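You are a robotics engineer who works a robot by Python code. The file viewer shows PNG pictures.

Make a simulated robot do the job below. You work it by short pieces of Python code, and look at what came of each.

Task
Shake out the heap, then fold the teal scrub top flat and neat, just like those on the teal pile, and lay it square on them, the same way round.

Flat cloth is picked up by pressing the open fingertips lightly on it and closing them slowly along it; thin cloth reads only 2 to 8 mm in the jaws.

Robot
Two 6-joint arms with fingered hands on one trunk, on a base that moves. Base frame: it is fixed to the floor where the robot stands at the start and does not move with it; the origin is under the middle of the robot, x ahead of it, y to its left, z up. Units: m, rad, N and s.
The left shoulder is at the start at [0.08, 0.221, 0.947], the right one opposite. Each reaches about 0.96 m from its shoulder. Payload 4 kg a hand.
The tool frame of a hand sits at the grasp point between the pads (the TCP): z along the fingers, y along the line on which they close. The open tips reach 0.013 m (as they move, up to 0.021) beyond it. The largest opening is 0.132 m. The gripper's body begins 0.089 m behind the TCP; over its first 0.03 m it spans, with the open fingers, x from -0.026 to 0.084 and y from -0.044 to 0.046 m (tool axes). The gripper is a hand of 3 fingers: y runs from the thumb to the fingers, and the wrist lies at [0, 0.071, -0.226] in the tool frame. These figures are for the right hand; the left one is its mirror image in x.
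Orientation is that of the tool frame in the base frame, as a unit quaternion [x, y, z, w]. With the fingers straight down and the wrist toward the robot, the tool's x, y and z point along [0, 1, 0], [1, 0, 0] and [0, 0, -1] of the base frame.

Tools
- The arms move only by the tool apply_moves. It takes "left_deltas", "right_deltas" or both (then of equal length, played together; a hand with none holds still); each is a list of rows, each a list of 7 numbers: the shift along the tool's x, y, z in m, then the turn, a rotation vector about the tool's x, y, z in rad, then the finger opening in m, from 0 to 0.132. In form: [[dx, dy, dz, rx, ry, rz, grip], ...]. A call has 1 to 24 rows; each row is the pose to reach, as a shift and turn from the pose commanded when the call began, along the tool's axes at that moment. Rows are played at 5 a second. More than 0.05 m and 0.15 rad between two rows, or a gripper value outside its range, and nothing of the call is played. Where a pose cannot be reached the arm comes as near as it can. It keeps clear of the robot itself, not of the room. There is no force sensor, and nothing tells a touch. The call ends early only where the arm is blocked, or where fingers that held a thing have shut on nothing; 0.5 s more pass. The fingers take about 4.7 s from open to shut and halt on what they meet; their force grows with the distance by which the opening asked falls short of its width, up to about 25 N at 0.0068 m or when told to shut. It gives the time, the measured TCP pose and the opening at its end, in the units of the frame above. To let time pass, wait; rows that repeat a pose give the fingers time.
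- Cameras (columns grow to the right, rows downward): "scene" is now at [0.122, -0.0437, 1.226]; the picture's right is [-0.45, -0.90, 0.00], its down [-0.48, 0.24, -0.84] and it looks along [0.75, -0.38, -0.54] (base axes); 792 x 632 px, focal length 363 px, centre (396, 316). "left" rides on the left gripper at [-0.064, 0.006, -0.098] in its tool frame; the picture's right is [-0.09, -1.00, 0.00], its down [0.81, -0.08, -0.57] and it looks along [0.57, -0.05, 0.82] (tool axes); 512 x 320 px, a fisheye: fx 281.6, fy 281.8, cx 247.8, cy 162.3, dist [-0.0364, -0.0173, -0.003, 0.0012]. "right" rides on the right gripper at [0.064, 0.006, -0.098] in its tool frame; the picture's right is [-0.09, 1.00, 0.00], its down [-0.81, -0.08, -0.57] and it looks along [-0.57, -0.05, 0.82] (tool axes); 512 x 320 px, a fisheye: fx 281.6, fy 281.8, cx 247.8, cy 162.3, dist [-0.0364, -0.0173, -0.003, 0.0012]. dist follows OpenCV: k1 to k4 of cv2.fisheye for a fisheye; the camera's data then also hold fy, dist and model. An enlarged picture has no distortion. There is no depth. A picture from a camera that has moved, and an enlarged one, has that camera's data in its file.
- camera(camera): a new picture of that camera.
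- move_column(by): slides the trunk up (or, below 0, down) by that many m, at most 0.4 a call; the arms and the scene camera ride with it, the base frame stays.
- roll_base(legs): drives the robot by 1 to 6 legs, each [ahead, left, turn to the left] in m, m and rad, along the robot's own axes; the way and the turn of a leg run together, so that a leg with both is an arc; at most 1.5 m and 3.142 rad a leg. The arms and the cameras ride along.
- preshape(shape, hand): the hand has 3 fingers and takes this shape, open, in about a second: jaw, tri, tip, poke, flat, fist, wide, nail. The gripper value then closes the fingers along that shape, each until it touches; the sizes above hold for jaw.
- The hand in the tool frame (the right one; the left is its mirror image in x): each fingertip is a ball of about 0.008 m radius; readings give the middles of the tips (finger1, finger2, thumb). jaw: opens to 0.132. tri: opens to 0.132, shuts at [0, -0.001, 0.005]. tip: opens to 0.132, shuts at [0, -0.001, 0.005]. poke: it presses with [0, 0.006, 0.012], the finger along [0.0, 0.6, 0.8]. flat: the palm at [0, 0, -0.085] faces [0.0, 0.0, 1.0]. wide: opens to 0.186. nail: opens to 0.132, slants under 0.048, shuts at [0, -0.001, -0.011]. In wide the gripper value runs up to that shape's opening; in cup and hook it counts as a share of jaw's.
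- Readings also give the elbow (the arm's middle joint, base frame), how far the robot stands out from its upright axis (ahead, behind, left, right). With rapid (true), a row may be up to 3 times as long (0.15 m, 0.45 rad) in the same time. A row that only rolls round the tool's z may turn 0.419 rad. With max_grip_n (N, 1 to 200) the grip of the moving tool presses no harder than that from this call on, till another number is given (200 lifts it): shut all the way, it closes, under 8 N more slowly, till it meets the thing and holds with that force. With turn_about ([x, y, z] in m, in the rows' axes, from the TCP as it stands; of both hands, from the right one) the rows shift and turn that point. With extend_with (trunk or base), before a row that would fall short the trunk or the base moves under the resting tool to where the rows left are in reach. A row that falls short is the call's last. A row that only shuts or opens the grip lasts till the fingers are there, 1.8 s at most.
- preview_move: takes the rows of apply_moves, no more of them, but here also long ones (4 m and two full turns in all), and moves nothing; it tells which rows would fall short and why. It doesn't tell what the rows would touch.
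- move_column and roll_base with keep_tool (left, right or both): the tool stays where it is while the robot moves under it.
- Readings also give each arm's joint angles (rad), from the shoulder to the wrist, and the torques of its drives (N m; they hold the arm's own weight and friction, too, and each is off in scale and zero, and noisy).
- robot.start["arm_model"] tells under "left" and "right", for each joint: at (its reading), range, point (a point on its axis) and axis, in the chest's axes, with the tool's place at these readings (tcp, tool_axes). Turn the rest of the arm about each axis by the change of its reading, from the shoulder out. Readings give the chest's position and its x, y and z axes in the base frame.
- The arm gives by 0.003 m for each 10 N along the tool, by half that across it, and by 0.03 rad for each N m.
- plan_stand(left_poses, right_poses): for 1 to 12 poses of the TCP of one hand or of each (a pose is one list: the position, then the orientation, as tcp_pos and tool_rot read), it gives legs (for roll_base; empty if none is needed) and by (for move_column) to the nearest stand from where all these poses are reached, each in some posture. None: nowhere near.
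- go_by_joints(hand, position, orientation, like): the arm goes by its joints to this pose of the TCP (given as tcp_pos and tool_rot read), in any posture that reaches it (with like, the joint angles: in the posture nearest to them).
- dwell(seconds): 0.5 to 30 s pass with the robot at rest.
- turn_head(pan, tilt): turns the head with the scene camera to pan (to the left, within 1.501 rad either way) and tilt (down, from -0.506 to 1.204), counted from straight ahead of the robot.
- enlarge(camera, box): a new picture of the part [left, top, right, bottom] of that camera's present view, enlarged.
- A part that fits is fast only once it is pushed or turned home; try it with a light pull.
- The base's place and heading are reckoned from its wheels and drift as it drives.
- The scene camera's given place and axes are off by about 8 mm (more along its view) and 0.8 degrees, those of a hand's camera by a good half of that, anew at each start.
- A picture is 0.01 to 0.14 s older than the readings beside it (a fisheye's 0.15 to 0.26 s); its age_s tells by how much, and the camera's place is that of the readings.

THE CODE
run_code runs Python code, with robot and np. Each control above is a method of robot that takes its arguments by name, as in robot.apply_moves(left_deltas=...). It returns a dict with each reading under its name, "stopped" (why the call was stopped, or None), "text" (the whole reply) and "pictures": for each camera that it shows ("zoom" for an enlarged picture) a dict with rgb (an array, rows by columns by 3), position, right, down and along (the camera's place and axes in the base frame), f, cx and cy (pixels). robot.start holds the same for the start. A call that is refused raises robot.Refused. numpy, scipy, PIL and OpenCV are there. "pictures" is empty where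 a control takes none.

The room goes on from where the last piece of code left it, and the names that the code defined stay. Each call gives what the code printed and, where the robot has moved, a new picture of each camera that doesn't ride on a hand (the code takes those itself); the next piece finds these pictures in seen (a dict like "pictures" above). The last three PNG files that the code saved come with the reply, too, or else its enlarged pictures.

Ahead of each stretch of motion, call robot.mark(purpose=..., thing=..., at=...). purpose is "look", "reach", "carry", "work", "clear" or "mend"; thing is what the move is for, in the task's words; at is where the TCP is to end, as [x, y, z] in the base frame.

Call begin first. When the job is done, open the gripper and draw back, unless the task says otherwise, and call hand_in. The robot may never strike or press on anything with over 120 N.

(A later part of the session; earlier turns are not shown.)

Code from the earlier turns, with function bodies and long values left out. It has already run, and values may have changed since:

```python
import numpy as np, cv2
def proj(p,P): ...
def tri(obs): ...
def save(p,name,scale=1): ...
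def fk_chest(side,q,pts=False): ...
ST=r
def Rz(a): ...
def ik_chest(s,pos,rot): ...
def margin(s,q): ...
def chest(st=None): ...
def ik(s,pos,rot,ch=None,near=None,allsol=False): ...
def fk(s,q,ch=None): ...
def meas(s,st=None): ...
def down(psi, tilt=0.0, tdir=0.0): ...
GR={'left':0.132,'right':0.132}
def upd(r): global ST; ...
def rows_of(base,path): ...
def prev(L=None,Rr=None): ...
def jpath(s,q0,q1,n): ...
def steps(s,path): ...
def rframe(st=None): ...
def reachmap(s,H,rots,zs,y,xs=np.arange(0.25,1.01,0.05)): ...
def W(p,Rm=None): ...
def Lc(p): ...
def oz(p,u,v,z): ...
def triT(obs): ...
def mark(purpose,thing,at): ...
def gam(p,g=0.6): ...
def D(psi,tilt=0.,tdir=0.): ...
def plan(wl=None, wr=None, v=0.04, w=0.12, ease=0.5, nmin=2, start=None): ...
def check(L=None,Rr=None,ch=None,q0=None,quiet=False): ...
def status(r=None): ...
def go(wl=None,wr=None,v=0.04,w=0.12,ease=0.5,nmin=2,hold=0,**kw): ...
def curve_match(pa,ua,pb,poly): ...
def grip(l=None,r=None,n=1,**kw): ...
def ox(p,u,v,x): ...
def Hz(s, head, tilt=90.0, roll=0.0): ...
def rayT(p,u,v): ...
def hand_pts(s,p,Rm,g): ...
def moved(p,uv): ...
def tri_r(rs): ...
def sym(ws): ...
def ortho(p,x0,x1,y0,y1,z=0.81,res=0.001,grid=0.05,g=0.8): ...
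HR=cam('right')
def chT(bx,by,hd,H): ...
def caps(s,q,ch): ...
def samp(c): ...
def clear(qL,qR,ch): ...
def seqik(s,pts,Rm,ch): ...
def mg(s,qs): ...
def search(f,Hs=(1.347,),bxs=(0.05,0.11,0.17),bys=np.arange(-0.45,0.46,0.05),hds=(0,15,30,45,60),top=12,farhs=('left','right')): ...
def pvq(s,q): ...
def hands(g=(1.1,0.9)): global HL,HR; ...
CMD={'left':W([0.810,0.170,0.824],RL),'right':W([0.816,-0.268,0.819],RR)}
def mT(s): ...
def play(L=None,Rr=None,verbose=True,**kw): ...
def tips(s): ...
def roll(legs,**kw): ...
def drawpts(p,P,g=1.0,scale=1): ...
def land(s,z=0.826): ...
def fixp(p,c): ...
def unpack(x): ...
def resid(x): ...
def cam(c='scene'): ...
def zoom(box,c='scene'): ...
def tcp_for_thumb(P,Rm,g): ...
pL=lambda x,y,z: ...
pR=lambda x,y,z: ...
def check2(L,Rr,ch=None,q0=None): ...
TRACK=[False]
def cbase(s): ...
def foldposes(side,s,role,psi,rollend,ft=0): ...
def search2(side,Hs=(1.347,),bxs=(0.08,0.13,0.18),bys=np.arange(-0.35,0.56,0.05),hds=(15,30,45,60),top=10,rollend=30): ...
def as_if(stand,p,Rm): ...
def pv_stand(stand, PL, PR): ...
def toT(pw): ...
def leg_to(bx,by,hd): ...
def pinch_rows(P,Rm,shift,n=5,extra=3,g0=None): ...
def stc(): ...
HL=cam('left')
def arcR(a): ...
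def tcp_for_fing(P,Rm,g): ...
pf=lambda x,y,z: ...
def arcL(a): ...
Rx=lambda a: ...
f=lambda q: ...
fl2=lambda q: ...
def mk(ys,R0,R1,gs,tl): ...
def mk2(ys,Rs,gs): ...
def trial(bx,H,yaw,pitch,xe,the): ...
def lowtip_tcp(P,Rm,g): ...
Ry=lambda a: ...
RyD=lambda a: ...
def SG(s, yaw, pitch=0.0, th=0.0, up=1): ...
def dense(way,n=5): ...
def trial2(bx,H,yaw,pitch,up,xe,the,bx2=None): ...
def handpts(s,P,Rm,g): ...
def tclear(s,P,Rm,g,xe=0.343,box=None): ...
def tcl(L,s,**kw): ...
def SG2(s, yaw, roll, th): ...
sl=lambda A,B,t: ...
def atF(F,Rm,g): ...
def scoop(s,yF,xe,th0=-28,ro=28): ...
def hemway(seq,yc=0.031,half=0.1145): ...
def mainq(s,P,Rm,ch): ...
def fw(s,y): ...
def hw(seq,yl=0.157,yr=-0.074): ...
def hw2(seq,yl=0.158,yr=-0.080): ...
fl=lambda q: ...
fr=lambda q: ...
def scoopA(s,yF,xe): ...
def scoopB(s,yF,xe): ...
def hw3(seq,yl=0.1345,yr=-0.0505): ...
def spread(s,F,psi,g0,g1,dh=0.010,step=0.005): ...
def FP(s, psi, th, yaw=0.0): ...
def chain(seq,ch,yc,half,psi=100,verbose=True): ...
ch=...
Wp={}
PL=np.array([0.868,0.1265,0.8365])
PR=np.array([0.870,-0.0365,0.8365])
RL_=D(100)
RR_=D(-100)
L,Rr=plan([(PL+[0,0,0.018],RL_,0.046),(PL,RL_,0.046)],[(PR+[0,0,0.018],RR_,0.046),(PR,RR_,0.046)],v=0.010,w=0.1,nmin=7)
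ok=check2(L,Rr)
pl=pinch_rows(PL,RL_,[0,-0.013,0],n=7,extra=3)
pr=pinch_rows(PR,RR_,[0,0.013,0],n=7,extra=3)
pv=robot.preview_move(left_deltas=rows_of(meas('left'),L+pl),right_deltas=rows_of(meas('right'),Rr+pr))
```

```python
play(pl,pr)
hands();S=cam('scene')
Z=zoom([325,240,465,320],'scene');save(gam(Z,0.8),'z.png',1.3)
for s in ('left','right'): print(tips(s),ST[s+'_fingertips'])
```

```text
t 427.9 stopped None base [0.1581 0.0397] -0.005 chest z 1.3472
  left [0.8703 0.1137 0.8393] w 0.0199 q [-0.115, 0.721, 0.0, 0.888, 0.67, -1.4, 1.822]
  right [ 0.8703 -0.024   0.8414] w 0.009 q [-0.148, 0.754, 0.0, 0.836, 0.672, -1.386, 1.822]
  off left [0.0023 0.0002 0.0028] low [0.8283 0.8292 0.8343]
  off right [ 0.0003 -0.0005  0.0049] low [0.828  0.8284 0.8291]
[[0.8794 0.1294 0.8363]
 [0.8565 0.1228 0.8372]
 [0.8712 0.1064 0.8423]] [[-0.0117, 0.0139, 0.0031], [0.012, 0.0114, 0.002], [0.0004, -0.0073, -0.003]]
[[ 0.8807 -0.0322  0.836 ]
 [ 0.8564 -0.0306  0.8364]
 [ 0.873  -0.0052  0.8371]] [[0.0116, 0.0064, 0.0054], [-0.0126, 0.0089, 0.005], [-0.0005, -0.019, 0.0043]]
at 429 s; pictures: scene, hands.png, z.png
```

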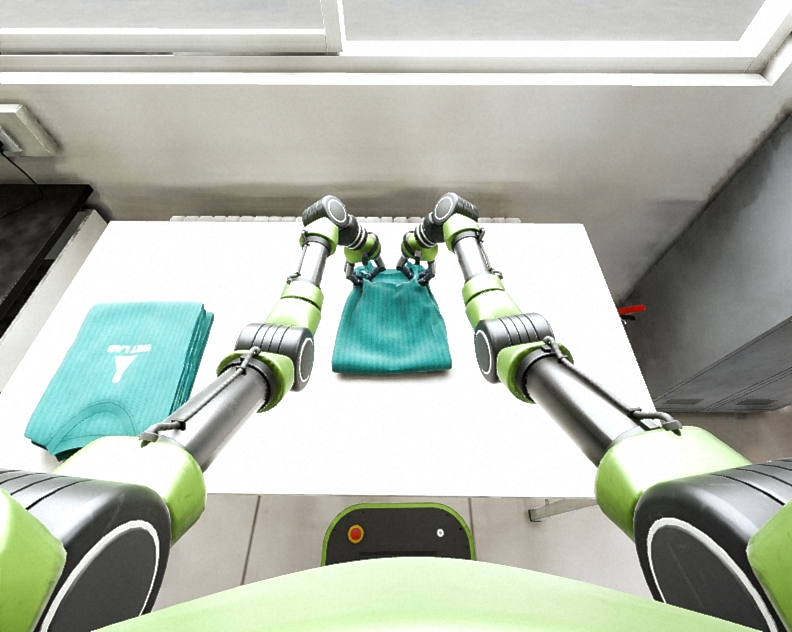

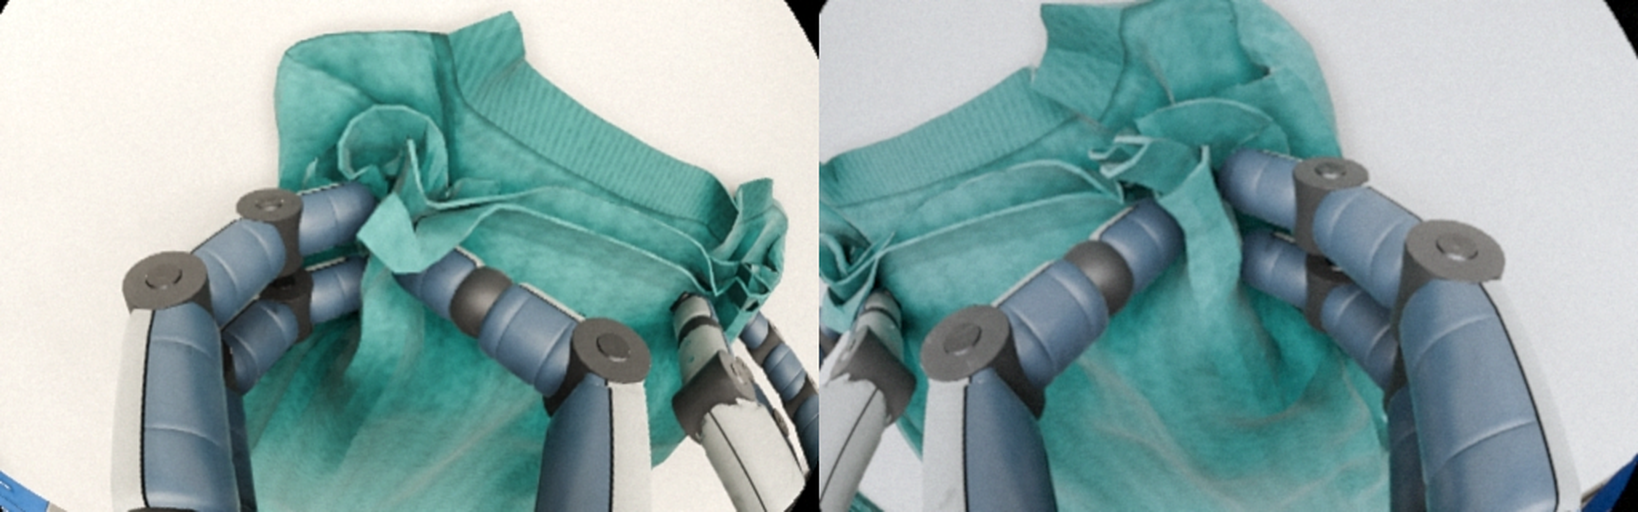

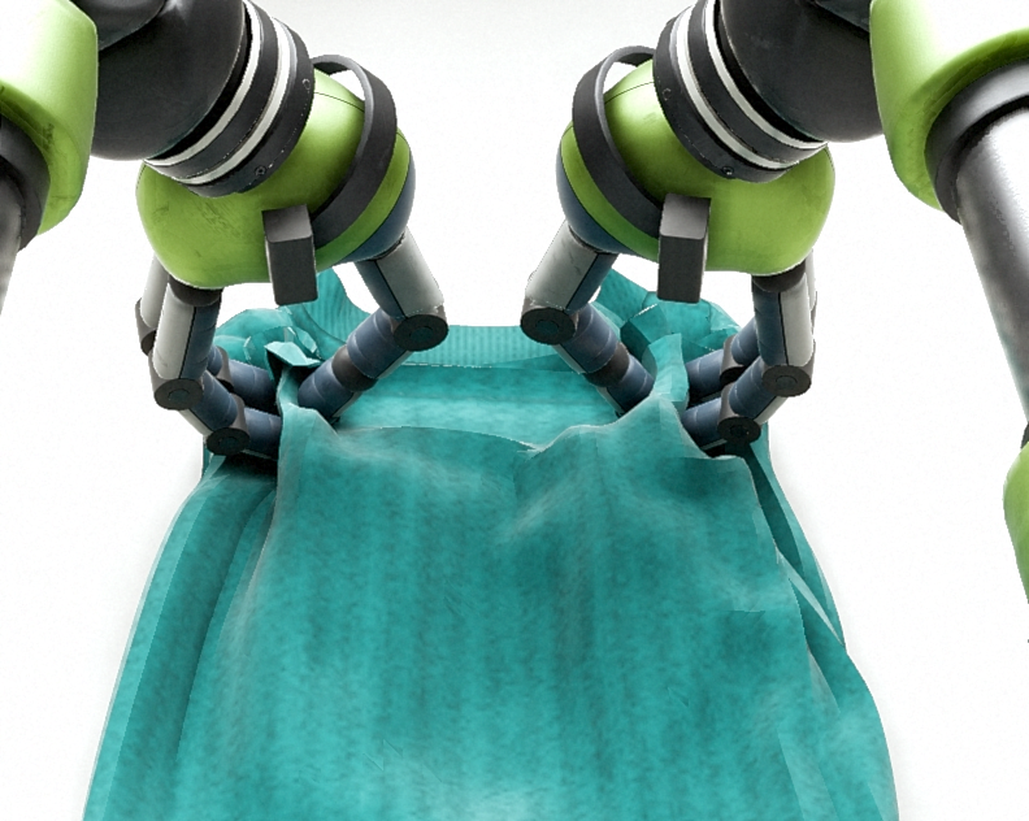

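```python
mark('carry','teal scrub top: lift it by the shoulders and turn it over',[0.78,0.115,1.22])
L,Rr=plan([([0.868,0.1135,0.852],FP('left',100,2,1),0.0),([0.866,0.1135,0.872],FP('left',100,6,4),0.0)],[([0.870,-0.0235,0.852],FP('right',100,2,1),0.0),([0.868,-0.0235,0.872],FP('right',100,6,4),0.0)],v=0.008,w=0.05,start=stc())
ok=check2(L,Rr)
if ok:
    play(L,Rr)
    hands();S=cam('scene')
    Z=zoom([325,240,465,320],'scene');save(gam(Z,0.8),'z.png',1.3)
    for s in ('left','right'): print(ST[s+'_fingertips'])
```

```text
left rows 6 bad [] margin 0.57 maxdq 0.06 elbow z 1.07 q [-0.09  0.63  0.    1.11  0.73 -1.44  1.83]
right rows 6 bad [] margin 0.59 maxdq 0.06 elbow z 1.07 q [-0.13  0.65  0.    1.07  0.73 -1.41  1.83]
  clearance arms/trunk [0.0363 0.0688]
t 430.4 stopped None base [0.1581 0.0398] -0.005 chest z 1.3472
  left [0.8666 0.1137 0.87  ] w 0.0137 q [-0.094, 0.614, 0.0, 1.143, 0.735, -1.445, 1.829]
  right [ 0.8676 -0.0229  0.872 ] w 0.0086 q [-0.131, 0.641, 0.0, 1.107, 0.726, -1.429, 1.843]
  off left [ 0.0006  0.0002 -0.002 ] low [0.8589 0.8557 0.8625]
  off right [-0.0004  0.0006  0.    ] low [0.8589 0.8588 0.8623]
[[-0.0121, 0.0131, 0.0031], [0.0116, 0.0099, 0.0043], [0.0001, -0.0082, 0.0002]]
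[[0.0123, 0.0054, 0.0057], [-0.0124, 0.0046, 0.0037], [0.0004, -0.0154, 0.0031]]
at 430 s; pictures: scene, hands.png, z.png
```

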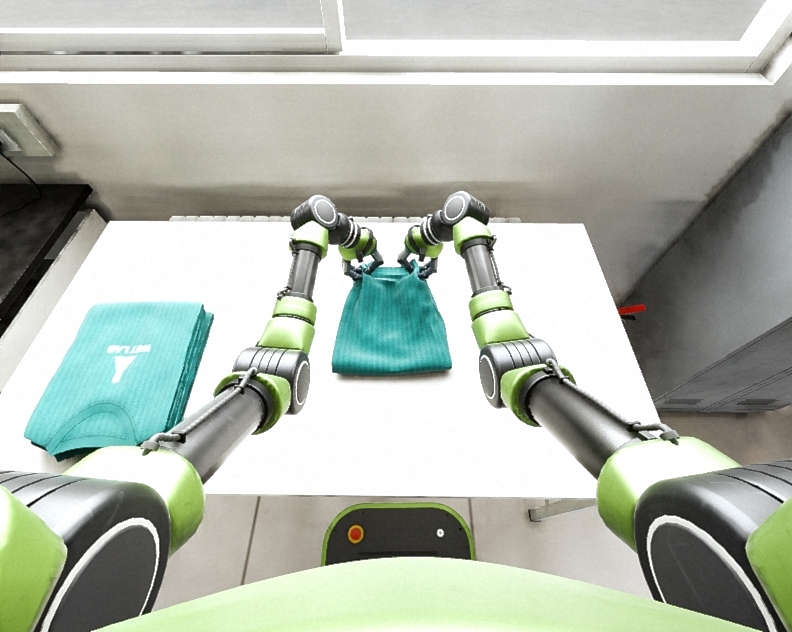

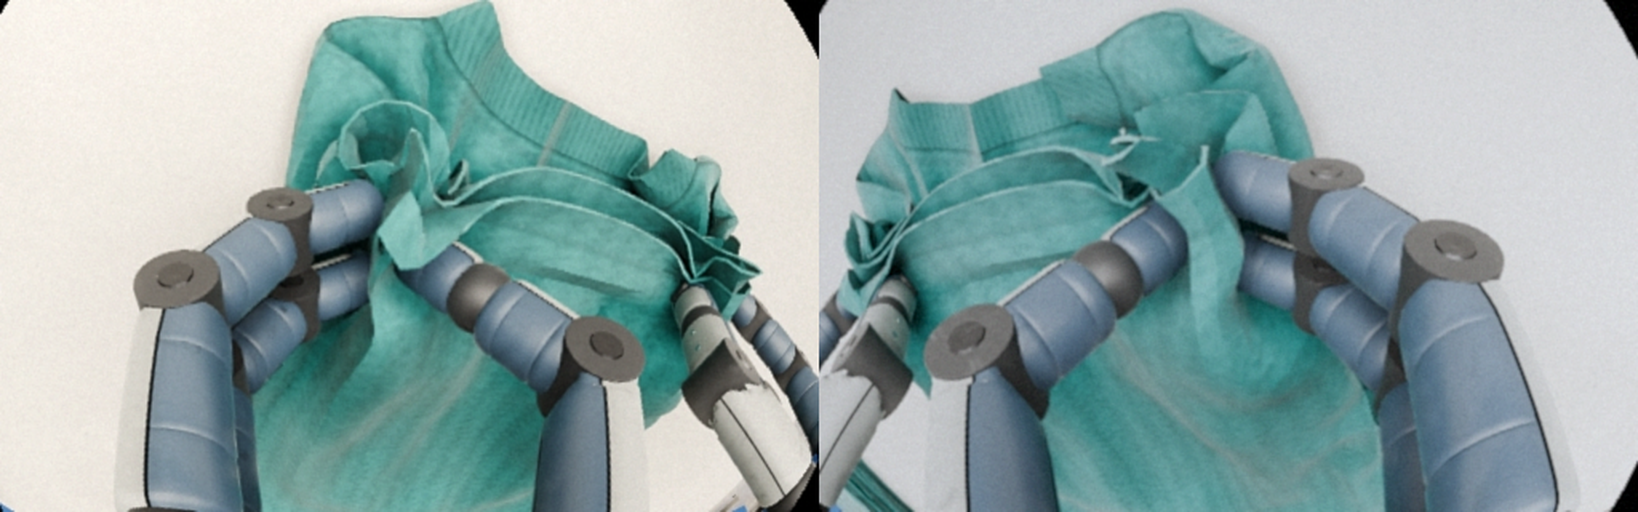

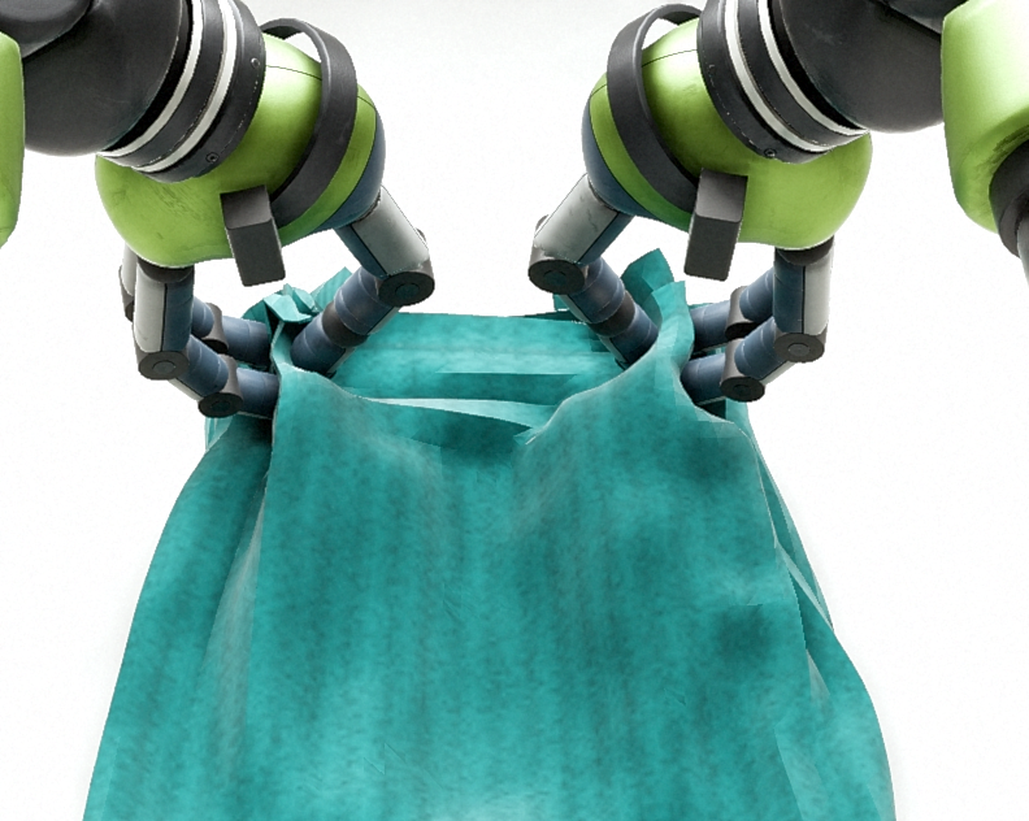

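```python
a=ortho(HL,0.80,1.0,-0.12,0.22,z=0.828,res=0.0004,grid=0.02,g=0.9);b=ortho(HR,0.80,1.0,-0.12,0.22,z=0.828,res=0.0004,grid=0.02,g=0.8)
save(np.vstack([a,b]),'oh.png',1.0)
ZL=zoom([330,30,512,212],'left');ZR=zoom([0,30,182,212],'right')
save(np.hstack([gam(ZL,0.9),gam(ZR,0.8)]),'zh.png',1.7)
ZL2=zoom([160,0,360,200],'left');ZR2=zoom([130,0,330,200],'right')
save(np.hstack([gam(ZL2,0.9),gam(ZR2,0.8)]),'zh2.png',1.7)
```

```text
at 430 s; pictures: oh.png, zh.png, zh2.png
```

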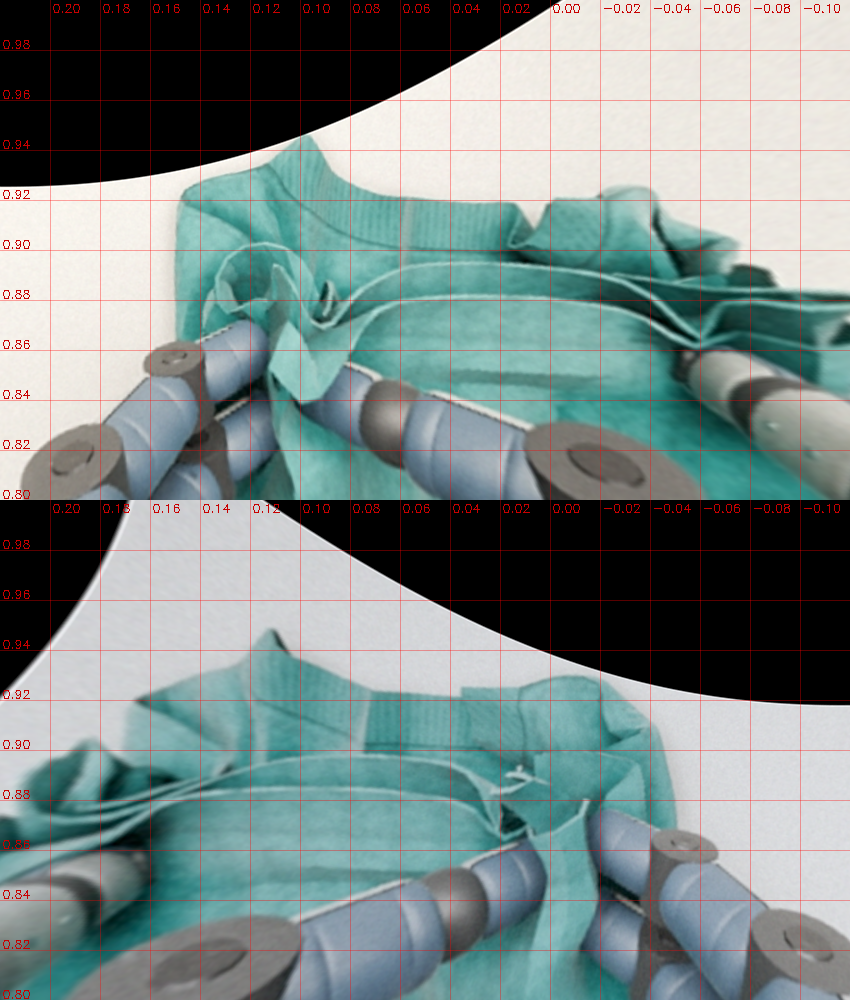

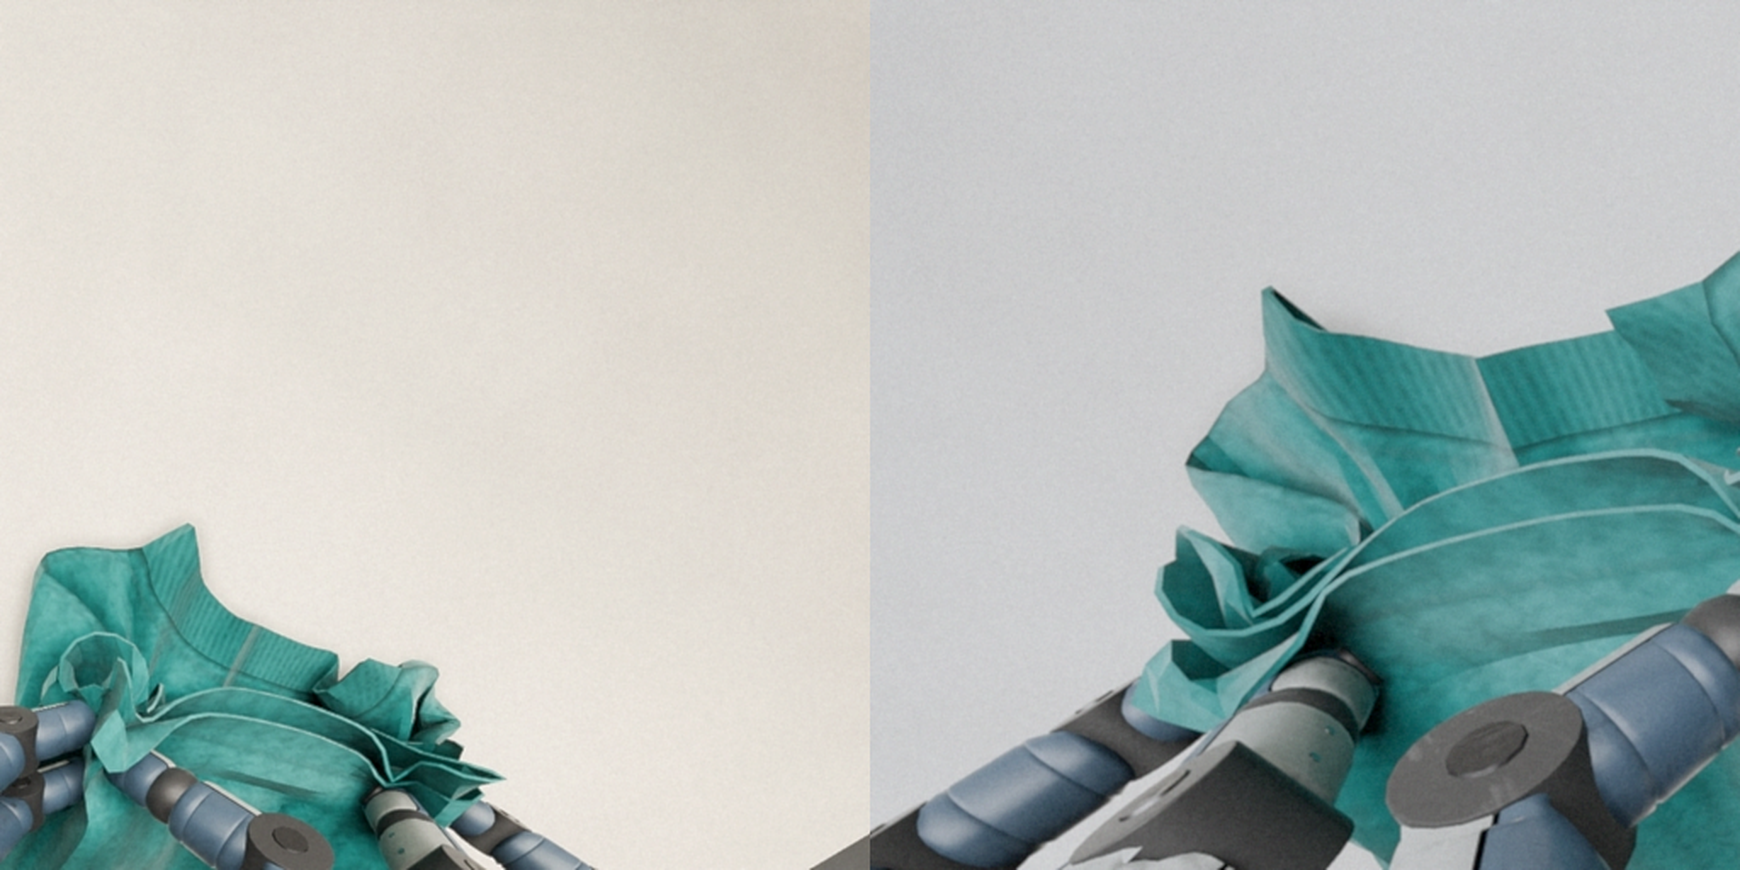

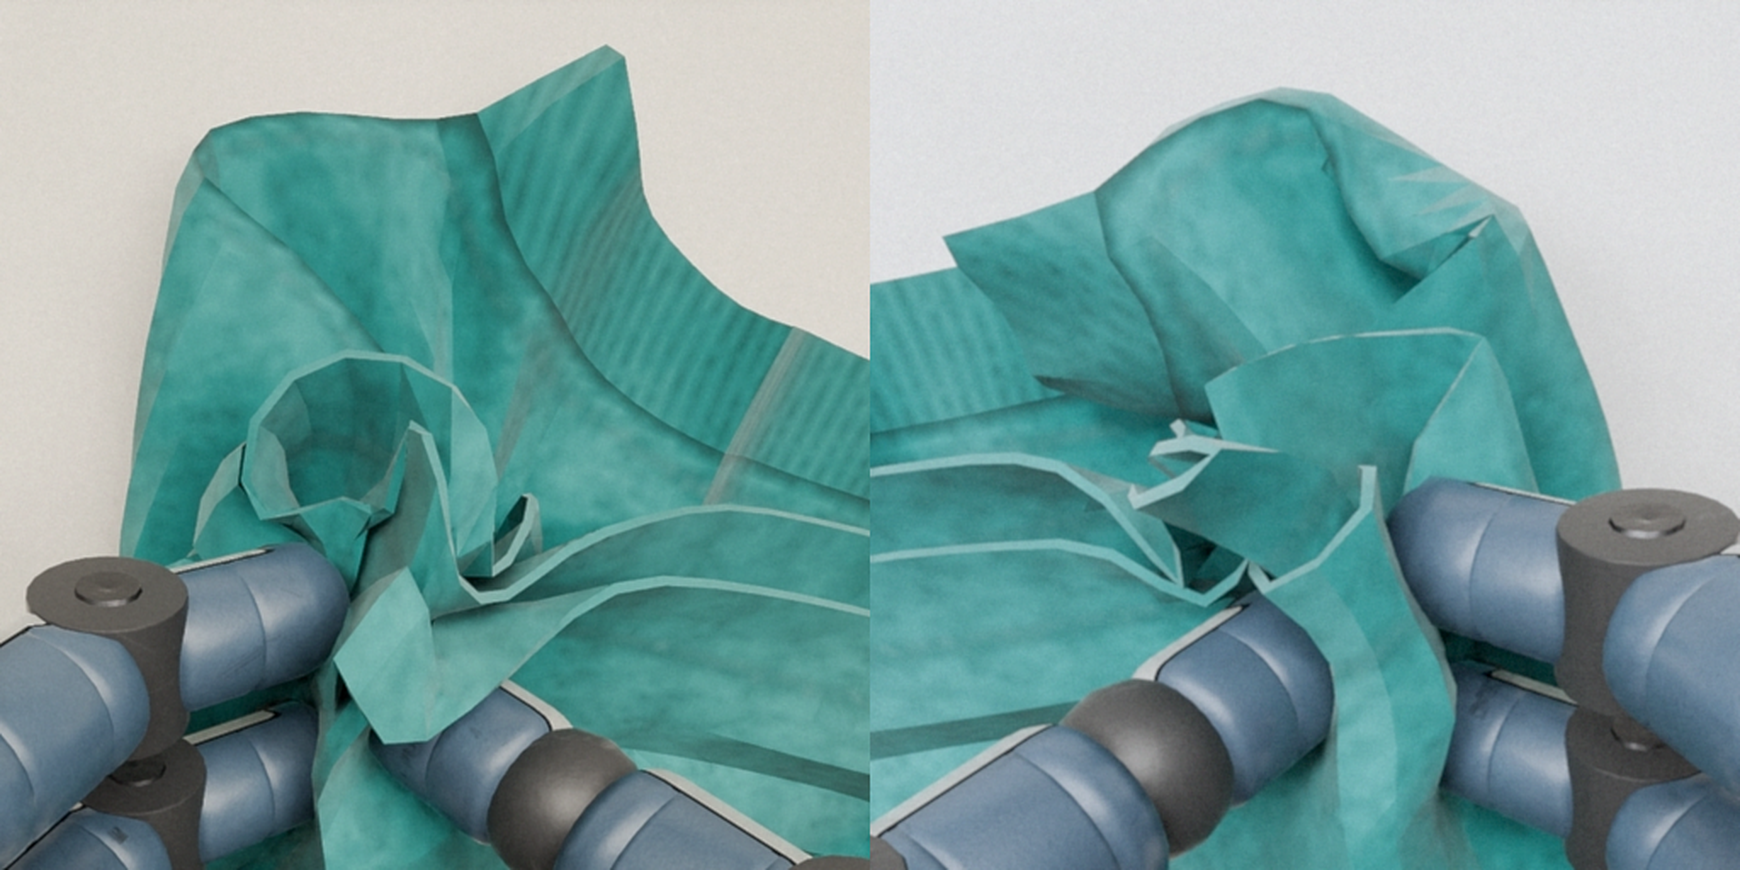

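```python
mark('mend','teal scrub top: set the hem down and spread the shoulders again',[0.87,0.145,0.845])
paths={}
for s,sg,F0,F1,g0 in (('left',1,[0.867,0.127,0.826],[0.869,0.165,0.826],0.007),('right',-1,[0.868,-0.031,0.826],[0.870,-0.072,0.826],-0.005)):
    Rm=FP(s,96,0,17);F0=np.array(F0);F1=np.array(F1)
    P0=tcp_for_fing(F0,Rm,g0)
    kw={'wl' if s=='left' else 'wr':[(P0+[0,0,0.012],FP(s,97,1,14),0.0),(P0,Rm,0.0)]}
    b=plan(**kw,v=0.008,w=0.06,nmin=6,start=stc());b=b[0] or b[1]
    n=10;c=[]
    for i in range(n):
        g=min(0.030,0.012+0.005*i);t=((i+1)/n)
        c.append((*W(tcp_for_fing(F0+(F1-F0)*t,Rm,g),Rm),g))
    paths[s]=b+c
    print(s,len(b),[np.round(Lc(a[0]),3) for a in (b[-1],c[0],c[4],c[-1])])
L,Rr=paths['left'],paths['right']
ok=check2(L,Rr);print(ok,tcl(L,'left'),tcl(Rr,'right'))
if ok and len(L)==len(Rr):
    play(L,Rr)
    hands();S=cam('scene')
    Z=zoom([325,240,465,320],'scene');save(gam(Z,0.8),'z.png',1.3)
    a=ortho(HL,0.80,1.0,-0.12,0.22,z=0.832,res=0.0004,grid=0.02,g=0.9);b=ortho(HR,0.80,1.0,-0.12,0.22,z=0.832,res=0.0004,grid=0.02,g=0.8)
    save(np.vstack([a,b]),'oh.png',1.0)
```

```text
left 6 [array([0.868, 0.118, 0.842]), array([0.869, 0.119, 0.843]), array([0.87 , 0.126, 0.846]), array([0.871, 0.145, 0.846])]
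right 6 [array([ 0.869, -0.027,  0.841]), array([ 0.87 , -0.023,  0.843]), array([ 0.871, -0.031,  0.846]), array([ 0.872, -0.052,  0.846])]
left rows 16 bad [] margin 0.52 maxdq 0.09 elbow z 1.07 q [ 0.04  0.76  0.    0.75  1.   -1.49  1.58]
right rows 16 bad [] margin 0.55 maxdq 0.09 elbow z 1.07 q [-0.    0.78  0.    0.71  1.   -1.46  1.58]
  clearance arms/trunk [0.0445 0.0706]
True ((0.003, 12), 6) ((0.0023, 8), 5)
t 434.2 stopped None base [0.1581 0.0397] -0.005 chest z 1.3473
  left [0.8736 0.1438 0.8473] w 0.0281 q [0.038, 0.749, 0.0, 0.771, 1.002, -1.494, 1.585]
  right [ 0.8719 -0.0515  0.8465] w 0.0179 q [-0.003, 0.77, 0.0, 0.735, 0.998, -1.473, 1.592]
  off left [ 0.0022 -0.0008  0.0015] low [0.8279 0.8291 0.8417]
  off right [-0.0005  0.0001  0.0007] low [0.8283 0.8285 0.8387]
at 435 s; pictures: scene, hands.png, z.png, oh.png
```

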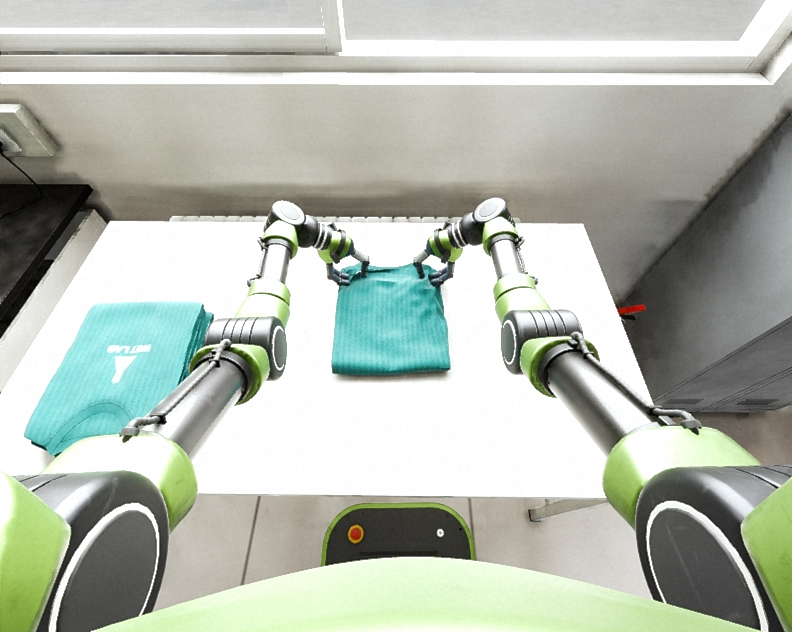

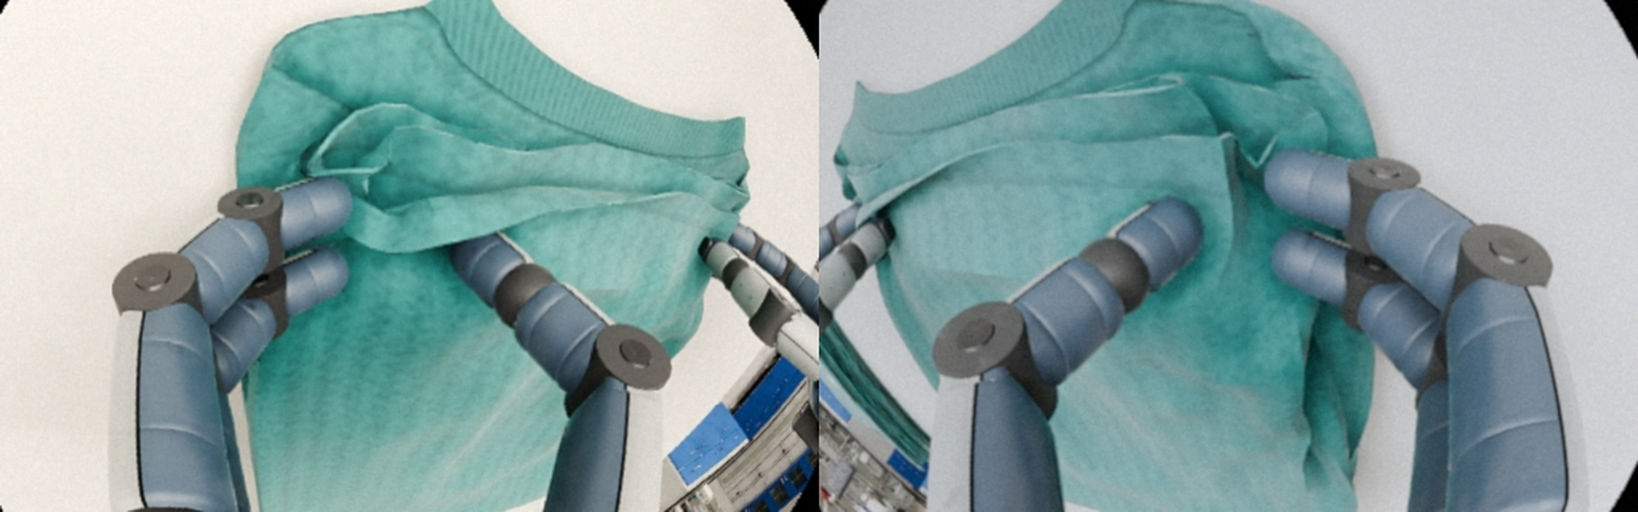

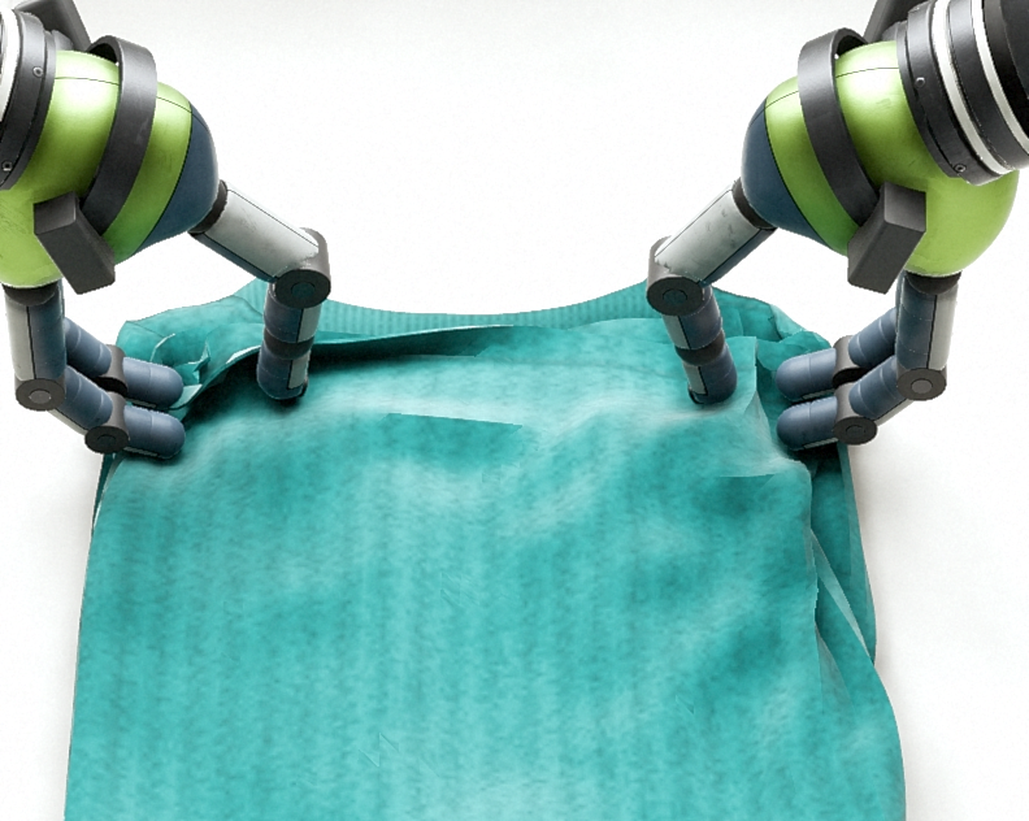

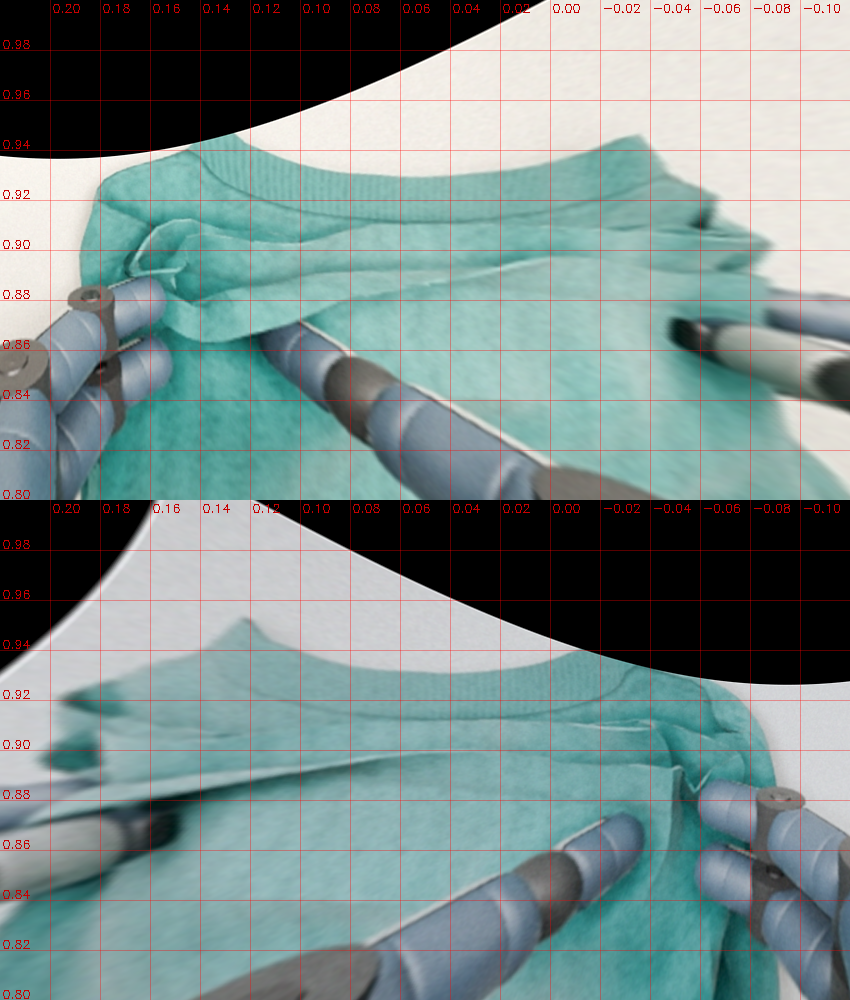

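```python
def allq(s,P,Rm,ch): return ik(s,*W(P,Rm),ch,allsol=True)
np.set_printoptions(linewidth=170)
print('grip poses')
for bx,H in ((-0.06,1.347),(-0.13,1.347)):
  ch=chT(bx,0.045,0,H)
  for up in (-1,1):
    for yaw,ro in ((50,22),(70,20),(90,20),(50,0),(70,35)):
        s='left';Rm=Rx(ro)@SG(s,yaw,0,0,up);P=np.array([0.295,0.14,0.828])
        qs=allq(s,P,Rm,ch)
        print(bx,up,yaw,ro,'tab',tclear(s,P,Rm,0.04),[list(np.round(q[[0,1,3,4,5,6]],2)) for q in qs])
print('end poses on the pile')
for bx in (0.05,):
  ch=chT(bx,0.64,0,1.347)
  for up in (-1,1):
    for yaw,ro in ((50,22),(70,20),(90,20),(90,0)):
      for th in (90,135,180):
        s='left';Rm=RyD(th)@Rx(ro)@SG(s,yaw,0,0,up);P=np.array([0.755,0.735,0.91])
        qs=allq(s,P,Rm,ch)
        print(bx,up,yaw,ro,th,'tab',tclear(s,P,Rm,0.03),[list(np.round(q[[0,1,3,4,5,6]],2)) for q in qs])
```

```text
grip poses
-0.06 -1 50 22 tab (0.0276, 12) [[np.float64(0.43), np.float64(-0.51), np.float64(1.66), np.float64(1.98), np.float64(-1.62), np.float64(0.87)], [np.float64(0.43), np.float64(-0.51), np.float64(1.66), np.float64(-1.16), np.float64(1.62), np.float64(-2.27)]]
-0.06 -1 70 20 tab (0.0124, 7) [[np.float64(0.45), np.float64(-0.34), np.float64(1.58), np.float64(1.88), np.float64(-1.84), np.float64(1.18)], [np.float64(0.45), np.float64(-0.34), np.float64(1.58), np.float64(-1.27), np.float64(1.84), np.float64(-1.96)]]
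-0.06 -1 90 20 tab (0.0005, 23) []
-0.06 -1 50 0 tab (0.0276, 12) [[np.float64(0.34), np.float64(-0.41), np.float64(1.35), np.float64(2.33), np.float64(-1.73), np.float64(0.88)], [np.float64(0.34), np.float64(-0.41), np.float64(1.35), np.float64(-0.81), np.float64(1.73), np.float64(-2.27)]]
-0.06 -1 70 35 tab (0.027, 12) [[np.float64(0.41), np.float64(-0.4), np.float64(1.8), np.float64(1.66), np.float64(-1.74), np.float64(1.21)], [np.float64(0.41), np.float64(-0.4), np.float64(1.8), np.float64(-1.48), np.float64(1.74), np.float64(-1.93)]]
-0.06 1 50 22 tab (0.0374, 16) [[np.float64(0.06), np.float64(-0.67), np.float64(2.14), np.float64(0.41), np.float64(-0.98), np.float64(-1.18)], [np.float64(0.06), np.float64(-0.67), np.float64(2.14), np.float64(-2.73), np.float64(0.98), np.float64(1.96)]]
-0.06 1 70 20 tab (0.0387, 16) [[np.float64(0.24), np.float64(-0.47), np.float64(2.07), np.float64(0.53), np.float64(-1.44), np.float64(-1.54)], [np.float64(0.24), np.float64(-0.47), np.float64(2.07), np.float64(-2.61), np.float64(1.44), np.float64(1.6)]]
-0.06 1 90 20 tab (0.0217, 20) [[np.float64(0.22), np.float64(-0.26), np.float64(1.93), np.float64(0.52), np.float64(-1.76), np.float64(-1.71)], [np.float64(0.22), np.float64(-0.26), np.float64(1.93), np.float64(-2.62), np.float64(1.76), np.float64(1.43)]]
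-0.06 1 50 0 tab (0.0375, 16) [[np.float64(0.34), np.float64(-0.61), np.float64(1.93), np.float64(0.91), np.float64(-1.14), np.float64(-1.53)], [np.float64(0.34), np.float64(-0.61), np.float64(1.93), np.float64(-2.24), np.float64(1.14), np.float64(1.61)]]
-0.06 1 70 35 tab (0.0366, 8) [[np.float64(0.04), np.float64(-0.49), np.float64(2.2), np.float64(0.23), np.float64(-1.44), np.float64(-1.35)]]
-0.13 -1 50 22 tab (0.0276, 12) [[np.float64(0.29), np.float64(-0.36), np.float64(1.57), np.float64(2.03), np.float64(-1.48), np.float64(0.87)], [np.float64(0.29), np.float64(-0.36), np.float64(1.57), np.float64(-1.11), np.float64(1.48), np.float64(-2.27)]]
-0.13 -1 70 20 tab (0.0124, 7) [[np.float64(0.35), np.float64(-0.18), np.float64(1.44), np.float64(1.91), np.float64(-1.73), np.float64(1.18)], [np.float64(0.35), np.float64(-0.18), np.float64(1.44), np.float64(-1.23), np.float64(1.73), np.float64(-1.96)]]
-0.13 -1 90 20 tab (0.0005, 23) [[np.float64(0.31), np.float64(0.03), np.float64(1.25), np.float64(1.84), np.float64(-1.95), np.float64(1.38)], [np.float64(0.31), np.float64(0.03), np.float64(1.25), np.float64(-1.3), np.float64(1.95), np.float64(-1.76)]]
-0.13 -1 50 0 tab (0.0276, 12) [[np.float64(0.23), np.float64(-0.26), np.float64(1.25), np.float64(2.39), np.float64(-1.63), np.float64(0.85)], [np.float64(0.23), np.float64(-0.26), np.float64(1.25), np.float64(-0.75), np.float64(1.63), np.float64(-2.3)]]
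-0.13 -1 70 35 tab (0.027, 12) [[np.float64(0.32), np.float64(-0.24), np.float64(1.67), np.float64(1.68), np.float64(-1.63), np.float64(1.25)], [np.float64(0.32), np.float64(-0.24), np.float64(1.67), np.float64(-1.46), np.float64(1.63), np.float64(-1.9)]]
-0.13 1 50 22 tab (0.0374, 16) [[np.float64(0.04), np.float64(-0.48), np.float64(2.05), np.float64(0.37), np.float64(-1.07), np.float64(-1.12)], [np.float64(0.04), np.float64(-0.48), np.float64(2.05), np.float64(-2.77), np.float64(1.07), np.float64(2.02)]]
-0.13 1 70 20 tab (0.0387, 16) [[np.float64(0.18), np.float64(-0.29), np.float64(1.94), np.float64(0.52), np.float64(-1.46), np.float64(-1.46)], [np.float64(0.18), np.float64(-0.29), np.float64(1.94), np.float64(-2.62), np.float64(1.46), np.float64(1.68)]]
-0.13 1 90 20 tab (0.0217, 20) [[np.float64(0.18), np.float64(-0.08), np.float64(1.76), np.float64(0.52), np.float64(-1.75), np.float64(-1.67)], [np.float64(0.18), np.float64(-0.08), np.float64(1.76), np.float64(-2.62), np.float64(1.75), np.float64(1.47)]]
-0.13 1 50 0 tab (0.0375, 16) [[np.float64(0.23), np.float64(-0.44), np.float64(1.84), np.float64(0.87), np.float64(-1.11), np.float64(-1.39)], [np.float64(0.23), np.float64(-0.44), np.float64(1.84), np.float64(-2.28), np.float64(1.11), np.float64(1.75)]]
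-0.13 1 70 35 tab (0.0366, 8) [[np.float64(0.03), np.float64(-0.3), np.float64(2.06), np.float64(0.23), np.float64(-1.5), np.float64(-1.32)]]
end poses on the pile
0.05 -1 50 22 90 tab (0.0666, 12) [[np.float64(0.1), np.float64(0.77), np.float64(0.75), np.float64(1.04), np.float64(-1.24), np.float64(2.78)], [np.float64(0.1), np.float64(0.77), np.float64(0.75), np.float64(-2.1), np.float64(1.24), np.float64(-0.36)]]
0.05 -1 50 22 135 tab (0.0307, 5) []
0.05 -1 50 22 180 tab (0.0044, 21) []
0.05 -1 70 20 90 tab (0.0291, 5) []
0.05 -1 70 20 135 tab (0.0089, 5) []
0.05 -1 70 20 180 tab (-0.001, 21) []
0.05 -1 90 20 90 tab (0.0, 4) []
0.05 -1 90 20 135 tab (0.0, 4) []
0.05 -1 90 20 180 tab (-0.0043, 21) []
0.05 -1 90 0 90 tab (0.0, 4) [[np.float64(0.18), np.float64(0.69), np.float64(0.46), np.float64(1.8), np.float64(-1.1), np.float64(2.66)], [np.float64(0.18), np.float64(0.69), np.float64(0.46), np.float64(-1.34), np.float64(1.1), np.float64(-0.48)]]
0.05 -1 90 0 135 tab (0.0106, 4) [[np.float64(0.17), np.float64(0.67), np.float64(0.66), np.float64(1.16), np.float64(-1.14), np.float64(-2.55)], [np.float64(0.17), np.float64(0.67), np.float64(0.66), np.float64(-1.99), np.float64(1.14), np.float64(0.59)]]
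0.05 -1 90 0 180 tab (0.02, 18) []
0.05 1 50 22 90 tab (0.0666, 8) []
0.05 1 50 22 135 tab (0.0437, 10) []
0.05 1 50 22 180 tab (-0.045, 22) []
0.05 1 70 20 90 tab (0.066, 8) []
0.05 1 70 20 135 tab (-0.0069, 23) []
0.05 1 70 20 180 tab (-0.045, 22) []
0.05 1 90 20 90 tab (0.019, 24) []
0.05 1 90 20 135 tab (-0.05, 23) []
0.05 1 90 20 180 tab (-0.044, 22) []
0.05 1 90 0 90 tab (0.019, 24) []
0.05 1 90 0 135 tab (-0.0019, 23) []
0.05 1 90 0 180 tab (-0.0151, 23) []
at 435 s; pictures: none, as the robot has not moved
```

```python
def G3(s,yaw,ro,th,up):
    sg=1 if s=='left' else -1
    return RyD(th)@Rx(sg*ro)@SG(s,yaw,0,0,up)
PILE=(np.array([0.417,0.503,0.823]),np.array([0.776,0.778,0.875]))
def chain2(seq,ch,yc,half,yaw,up,q0=None,box=None):
    q=q0 or {s:None for s in ('left','right')};q=dict(q)
    for x,z,th,ro in seq:
        row=[]
        for s,sg in (('left',1),('right',-1)):
            P=np.array([x,yc+sg*half,z]);Rm=G3(s,yaw,ro,th,up)
            if q[s] is None:
                qs=[a for a in allq(s,P,Rm,ch) if a[5]<0];qq=qs[0] if qs else None
            else: qq=ik(s,*W(P,Rm),ch,near=q[s])
            if qq is not None: q[s]=qq
            row.append(qq)
        if row[0] is None or row[1] is None: print('  ',(x,z,th,ro),'FAIL');continue
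        c=clear(row[0],row[1],ch);e=Lc(fk('left',row[0],ch)[2][3]);P=[x,yc+half,z];Rm=G3('left',yaw,ro,th,up)
        print('  ',(x,z,th,ro),np.round(row[0][[0,1,3,4,5,6]],2),'m %.2f'%min(margin('left',row[0]),margin('right',row[1])),'clr',np.round(c,3),'elb',np.round(e,2),'tab',tclear('left',P,Rm,0.03),'pile',tclear('left',P,Rm,0.03,box=PILE))
    return q
for yaw in (50,65):
    print('up=1 yaw',yaw);ch=chT(-0.09,0.045,0,1.347)
    chain2([(0.295,0.828,0,10),(0.31,0.95,25,8),(0.38,1.1,55,4),(0.45,1.2,75,0),(0.47,1.27,85,0)],ch,0.045,0.095,yaw,1)
    for bx in (0.1,0.17):
        ch=chT(bx,0.64,0,1.347);print(' bx',bx)
        chain2([(0.45,1.27,70,0),(0.46,1.2,85,0),(0.55,1.12,90,0),(0.66,1.0,100,0),(0.74,0.915,100,0),(0.75,0.91,120,-15),(0.75,0.91,140,-30)],ch,0.64,0.095,yaw,1)
print('up=-1');ch=chT(-0.09,0.045,0,1.347)
chain2([(0.295,0.828,0,22),(0.31,0.95,25,22),(0.38,1.1,40,22),(0.45,1.2,35,22),(0.47,1.27,25,22)],ch,0.045,0.095,50,-1)
for bx,H in ((0.05,1.347),(0.05,1.45)):
    ch=chT(bx,0.64,0,H);print(' bx',bx,H)
    chain2([(0.45,1.27,25,22),(0.46,1.2,35,22),(0.55,1.12,45,22),(0.66,1.0,65,20),(0.74,0.915,90,16)],ch,0.64,0.095,50,-1)
```

```text
up=1 yaw 50
   (0.295, 0.828, 0, 10) [ 0.19 -0.57  2.    0.68 -1.06 -1.35] m 0.56 clr [ 0.135 -0.017] elb [-0.18  0.23  1.01] tab (0.0374, 16) pile (0.269, 24)
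   (0.31, 0.95, 25, 8) [ 0.15 -0.35  2.36  0.56 -1.89 -0.73] m 0.12 clr [0.136 0.002] elb [-0.1   0.25  0.98] tab (0.1034, 17) pile (0.2753, 24)
   (0.38, 1.1, 55, 4) FAIL
   (0.45, 1.2, 75, 0) FAIL
   (0.47, 1.27, 85, 0) FAIL
 bx 0.1
   (0.45, 1.27, 70, 0) FAIL
   (0.46, 1.2, 85, 0) FAIL
   (0.55, 1.12, 90, 0) FAIL
   (0.66, 1.0, 100, 0) FAIL
   (0.74, 0.915, 100, 0) FAIL
   (0.75, 0.91, 120, -15) FAIL
   (0.75, 0.91, 140, -30) FAIL
 bx 0.17
   (0.45, 1.27, 70, 0) FAIL
   (0.46, 1.2, 85, 0) FAIL
   (0.55, 1.12, 90, 0) FAIL
   (0.66, 1.0, 100, 0) FAIL
   (0.74, 0.915, 100, 0) FAIL
   (0.75, 0.91, 120, -15) FAIL
   (0.75, 0.91, 140, -30) FAIL
up=1 yaw 65
   (0.295, 0.828, 0, 10) [ 0.29 -0.42  1.94  0.71 -1.38 -1.55] m 0.63 clr [ 0.143 -0.018] elb [-0.13  0.23  0.99] tab (0.0367, 8) pile (0.2344, 23)
   (0.31, 0.95, 25, 8) FAIL
   (0.38, 1.1, 55, 4) FAIL
   (0.45, 1.2, 75, 0) FAIL
   (0.47, 1.27, 85, 0) FAIL
 bx 0.1
   (0.45, 1.27, 70, 0) FAIL
   (0.46, 1.2, 85, 0) FAIL
   (0.55, 1.12, 90, 0) FAIL
   (0.66, 1.0, 100, 0) FAIL
   (0.74, 0.915, 100, 0) FAIL
   (0.75, 0.91, 120, -15) FAIL
   (0.75, 0.91, 140, -30) FAIL
 bx 0.17
   (0.45, 1.27, 70, 0) FAIL
   (0.46, 1.2, 85, 0) FAIL
   (0.55, 1.12, 90, 0) FAIL
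   (0.66, 1.0, 100, 0) FAIL
   (0.74, 0.915, 100, 0) FAIL
   (0.75, 0.91, 120, -15) FAIL
   (0.75, 0.91, 140, -30) FAIL
up=-1
   (0.295, 0.828, 0, 22) [ 0.36 -0.45  1.63  2.01 -1.54  0.87] m 0.46 clr [ 0.131 -0.029] elb [-0.13  0.22  0.99] tab (0.0276, 12) pile (0.2482, 6)
   (0.31, 0.95, 25, 22) [ 0.31 -0.49  2.21  1.66 -1.21  1.78] m 0.36 clr [ 0.132 -0.028] elb [-0.15  0.22  1.  ] tab (0.1, 12) pile (0.2573, 6)
   (0.38, 1.1, 40, 22) [ 0.21 -0.04  2.42  1.21 -1.28  2.75] m 0.15 clr [0.132 0.021] elb [0.01 0.27 0.97] tab (0.2453, 13) pile (0.3311, 6)
   (0.45, 1.2, 35, 22) [ 0.18  0.31  2.33  1.14 -1.31  2.93] m 0.08 clr [0.132 0.056] elb [0.13 0.29 1.  ] tab (0.3436, 13) pile (0.4022, 23)
   (0.47, 1.27, 25, 22) [ 0.17  0.44  2.32  1.16 -1.27  2.9 ] m 0.10 clr [0.132 0.07 ] elb [0.18 0.3  1.03] tab (0.4107, 13) pile (0.4446, 23)
 bx 0.05 1.347
   (0.45, 1.27, 25, 22) FAIL
   (0.46, 1.2, 35, 22) FAIL
   (0.55, 1.12, 45, 22) [ 0.19  0.11  2.35  1.14 -1.34  2.91] m 0.09 clr [0.132 0.04 ] elb [0.21 0.88 0.98] tab (0.2662, 12) pile (0.2142, 12)
   (0.66, 1.0, 65, 20) [ 0.13  0.3   1.75  1.07 -1.28  2.88] m 0.12 clr [0.133 0.053] elb [0.27 0.88 1.  ] tab (0.1492, 12) pile (0.0972, 12)
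   (0.74, 0.915, 90, 16) [ 0.1   0.63  1.03  0.98 -1.23  2.96] m 0.04 clr [0.134 0.085] elb [0.38 0.89 1.07] tab (0.0716, 12) pile (0.0196, 12)
 bx 0.05 1.45
   (0.45, 1.27, 25, 22) FAIL
   (0.46, 1.2, 35, 22) [ 0.28 -0.25  2.56  1.32 -1.27  2.59] m 0.00 clr [0.132 0.001] elb [0.08 0.85 1.08] tab (0.3436, 13) pile (0.2916, 13)
   (0.55, 1.12, 45, 22) [ 0.19 -0.06  2.19  1.24 -1.22  2.58] m 0.38 clr [0.132 0.018] elb [0.14 0.86 1.07] tab (0.2662, 12) pile (0.2142, 12)
   (0.66, 1.0, 65, 20) [ 0.13  0.24  1.54  1.16 -1.15  2.61] m 0.39 clr [0.133 0.047] elb [0.25 0.88 1.1 ] tab (0.1492, 12) pile (0.0972, 12)
   (0.74, 0.915, 90, 16) [ 0.1   0.74  0.52  1.15 -1.03  2.57] m 0.43 clr [0.134 0.097] elb [0.41 0.89 1.2 ] tab (0.0716, 12) pile (0.0196, 12)
at 435 s; pictures: none, as the robot has not moved
```

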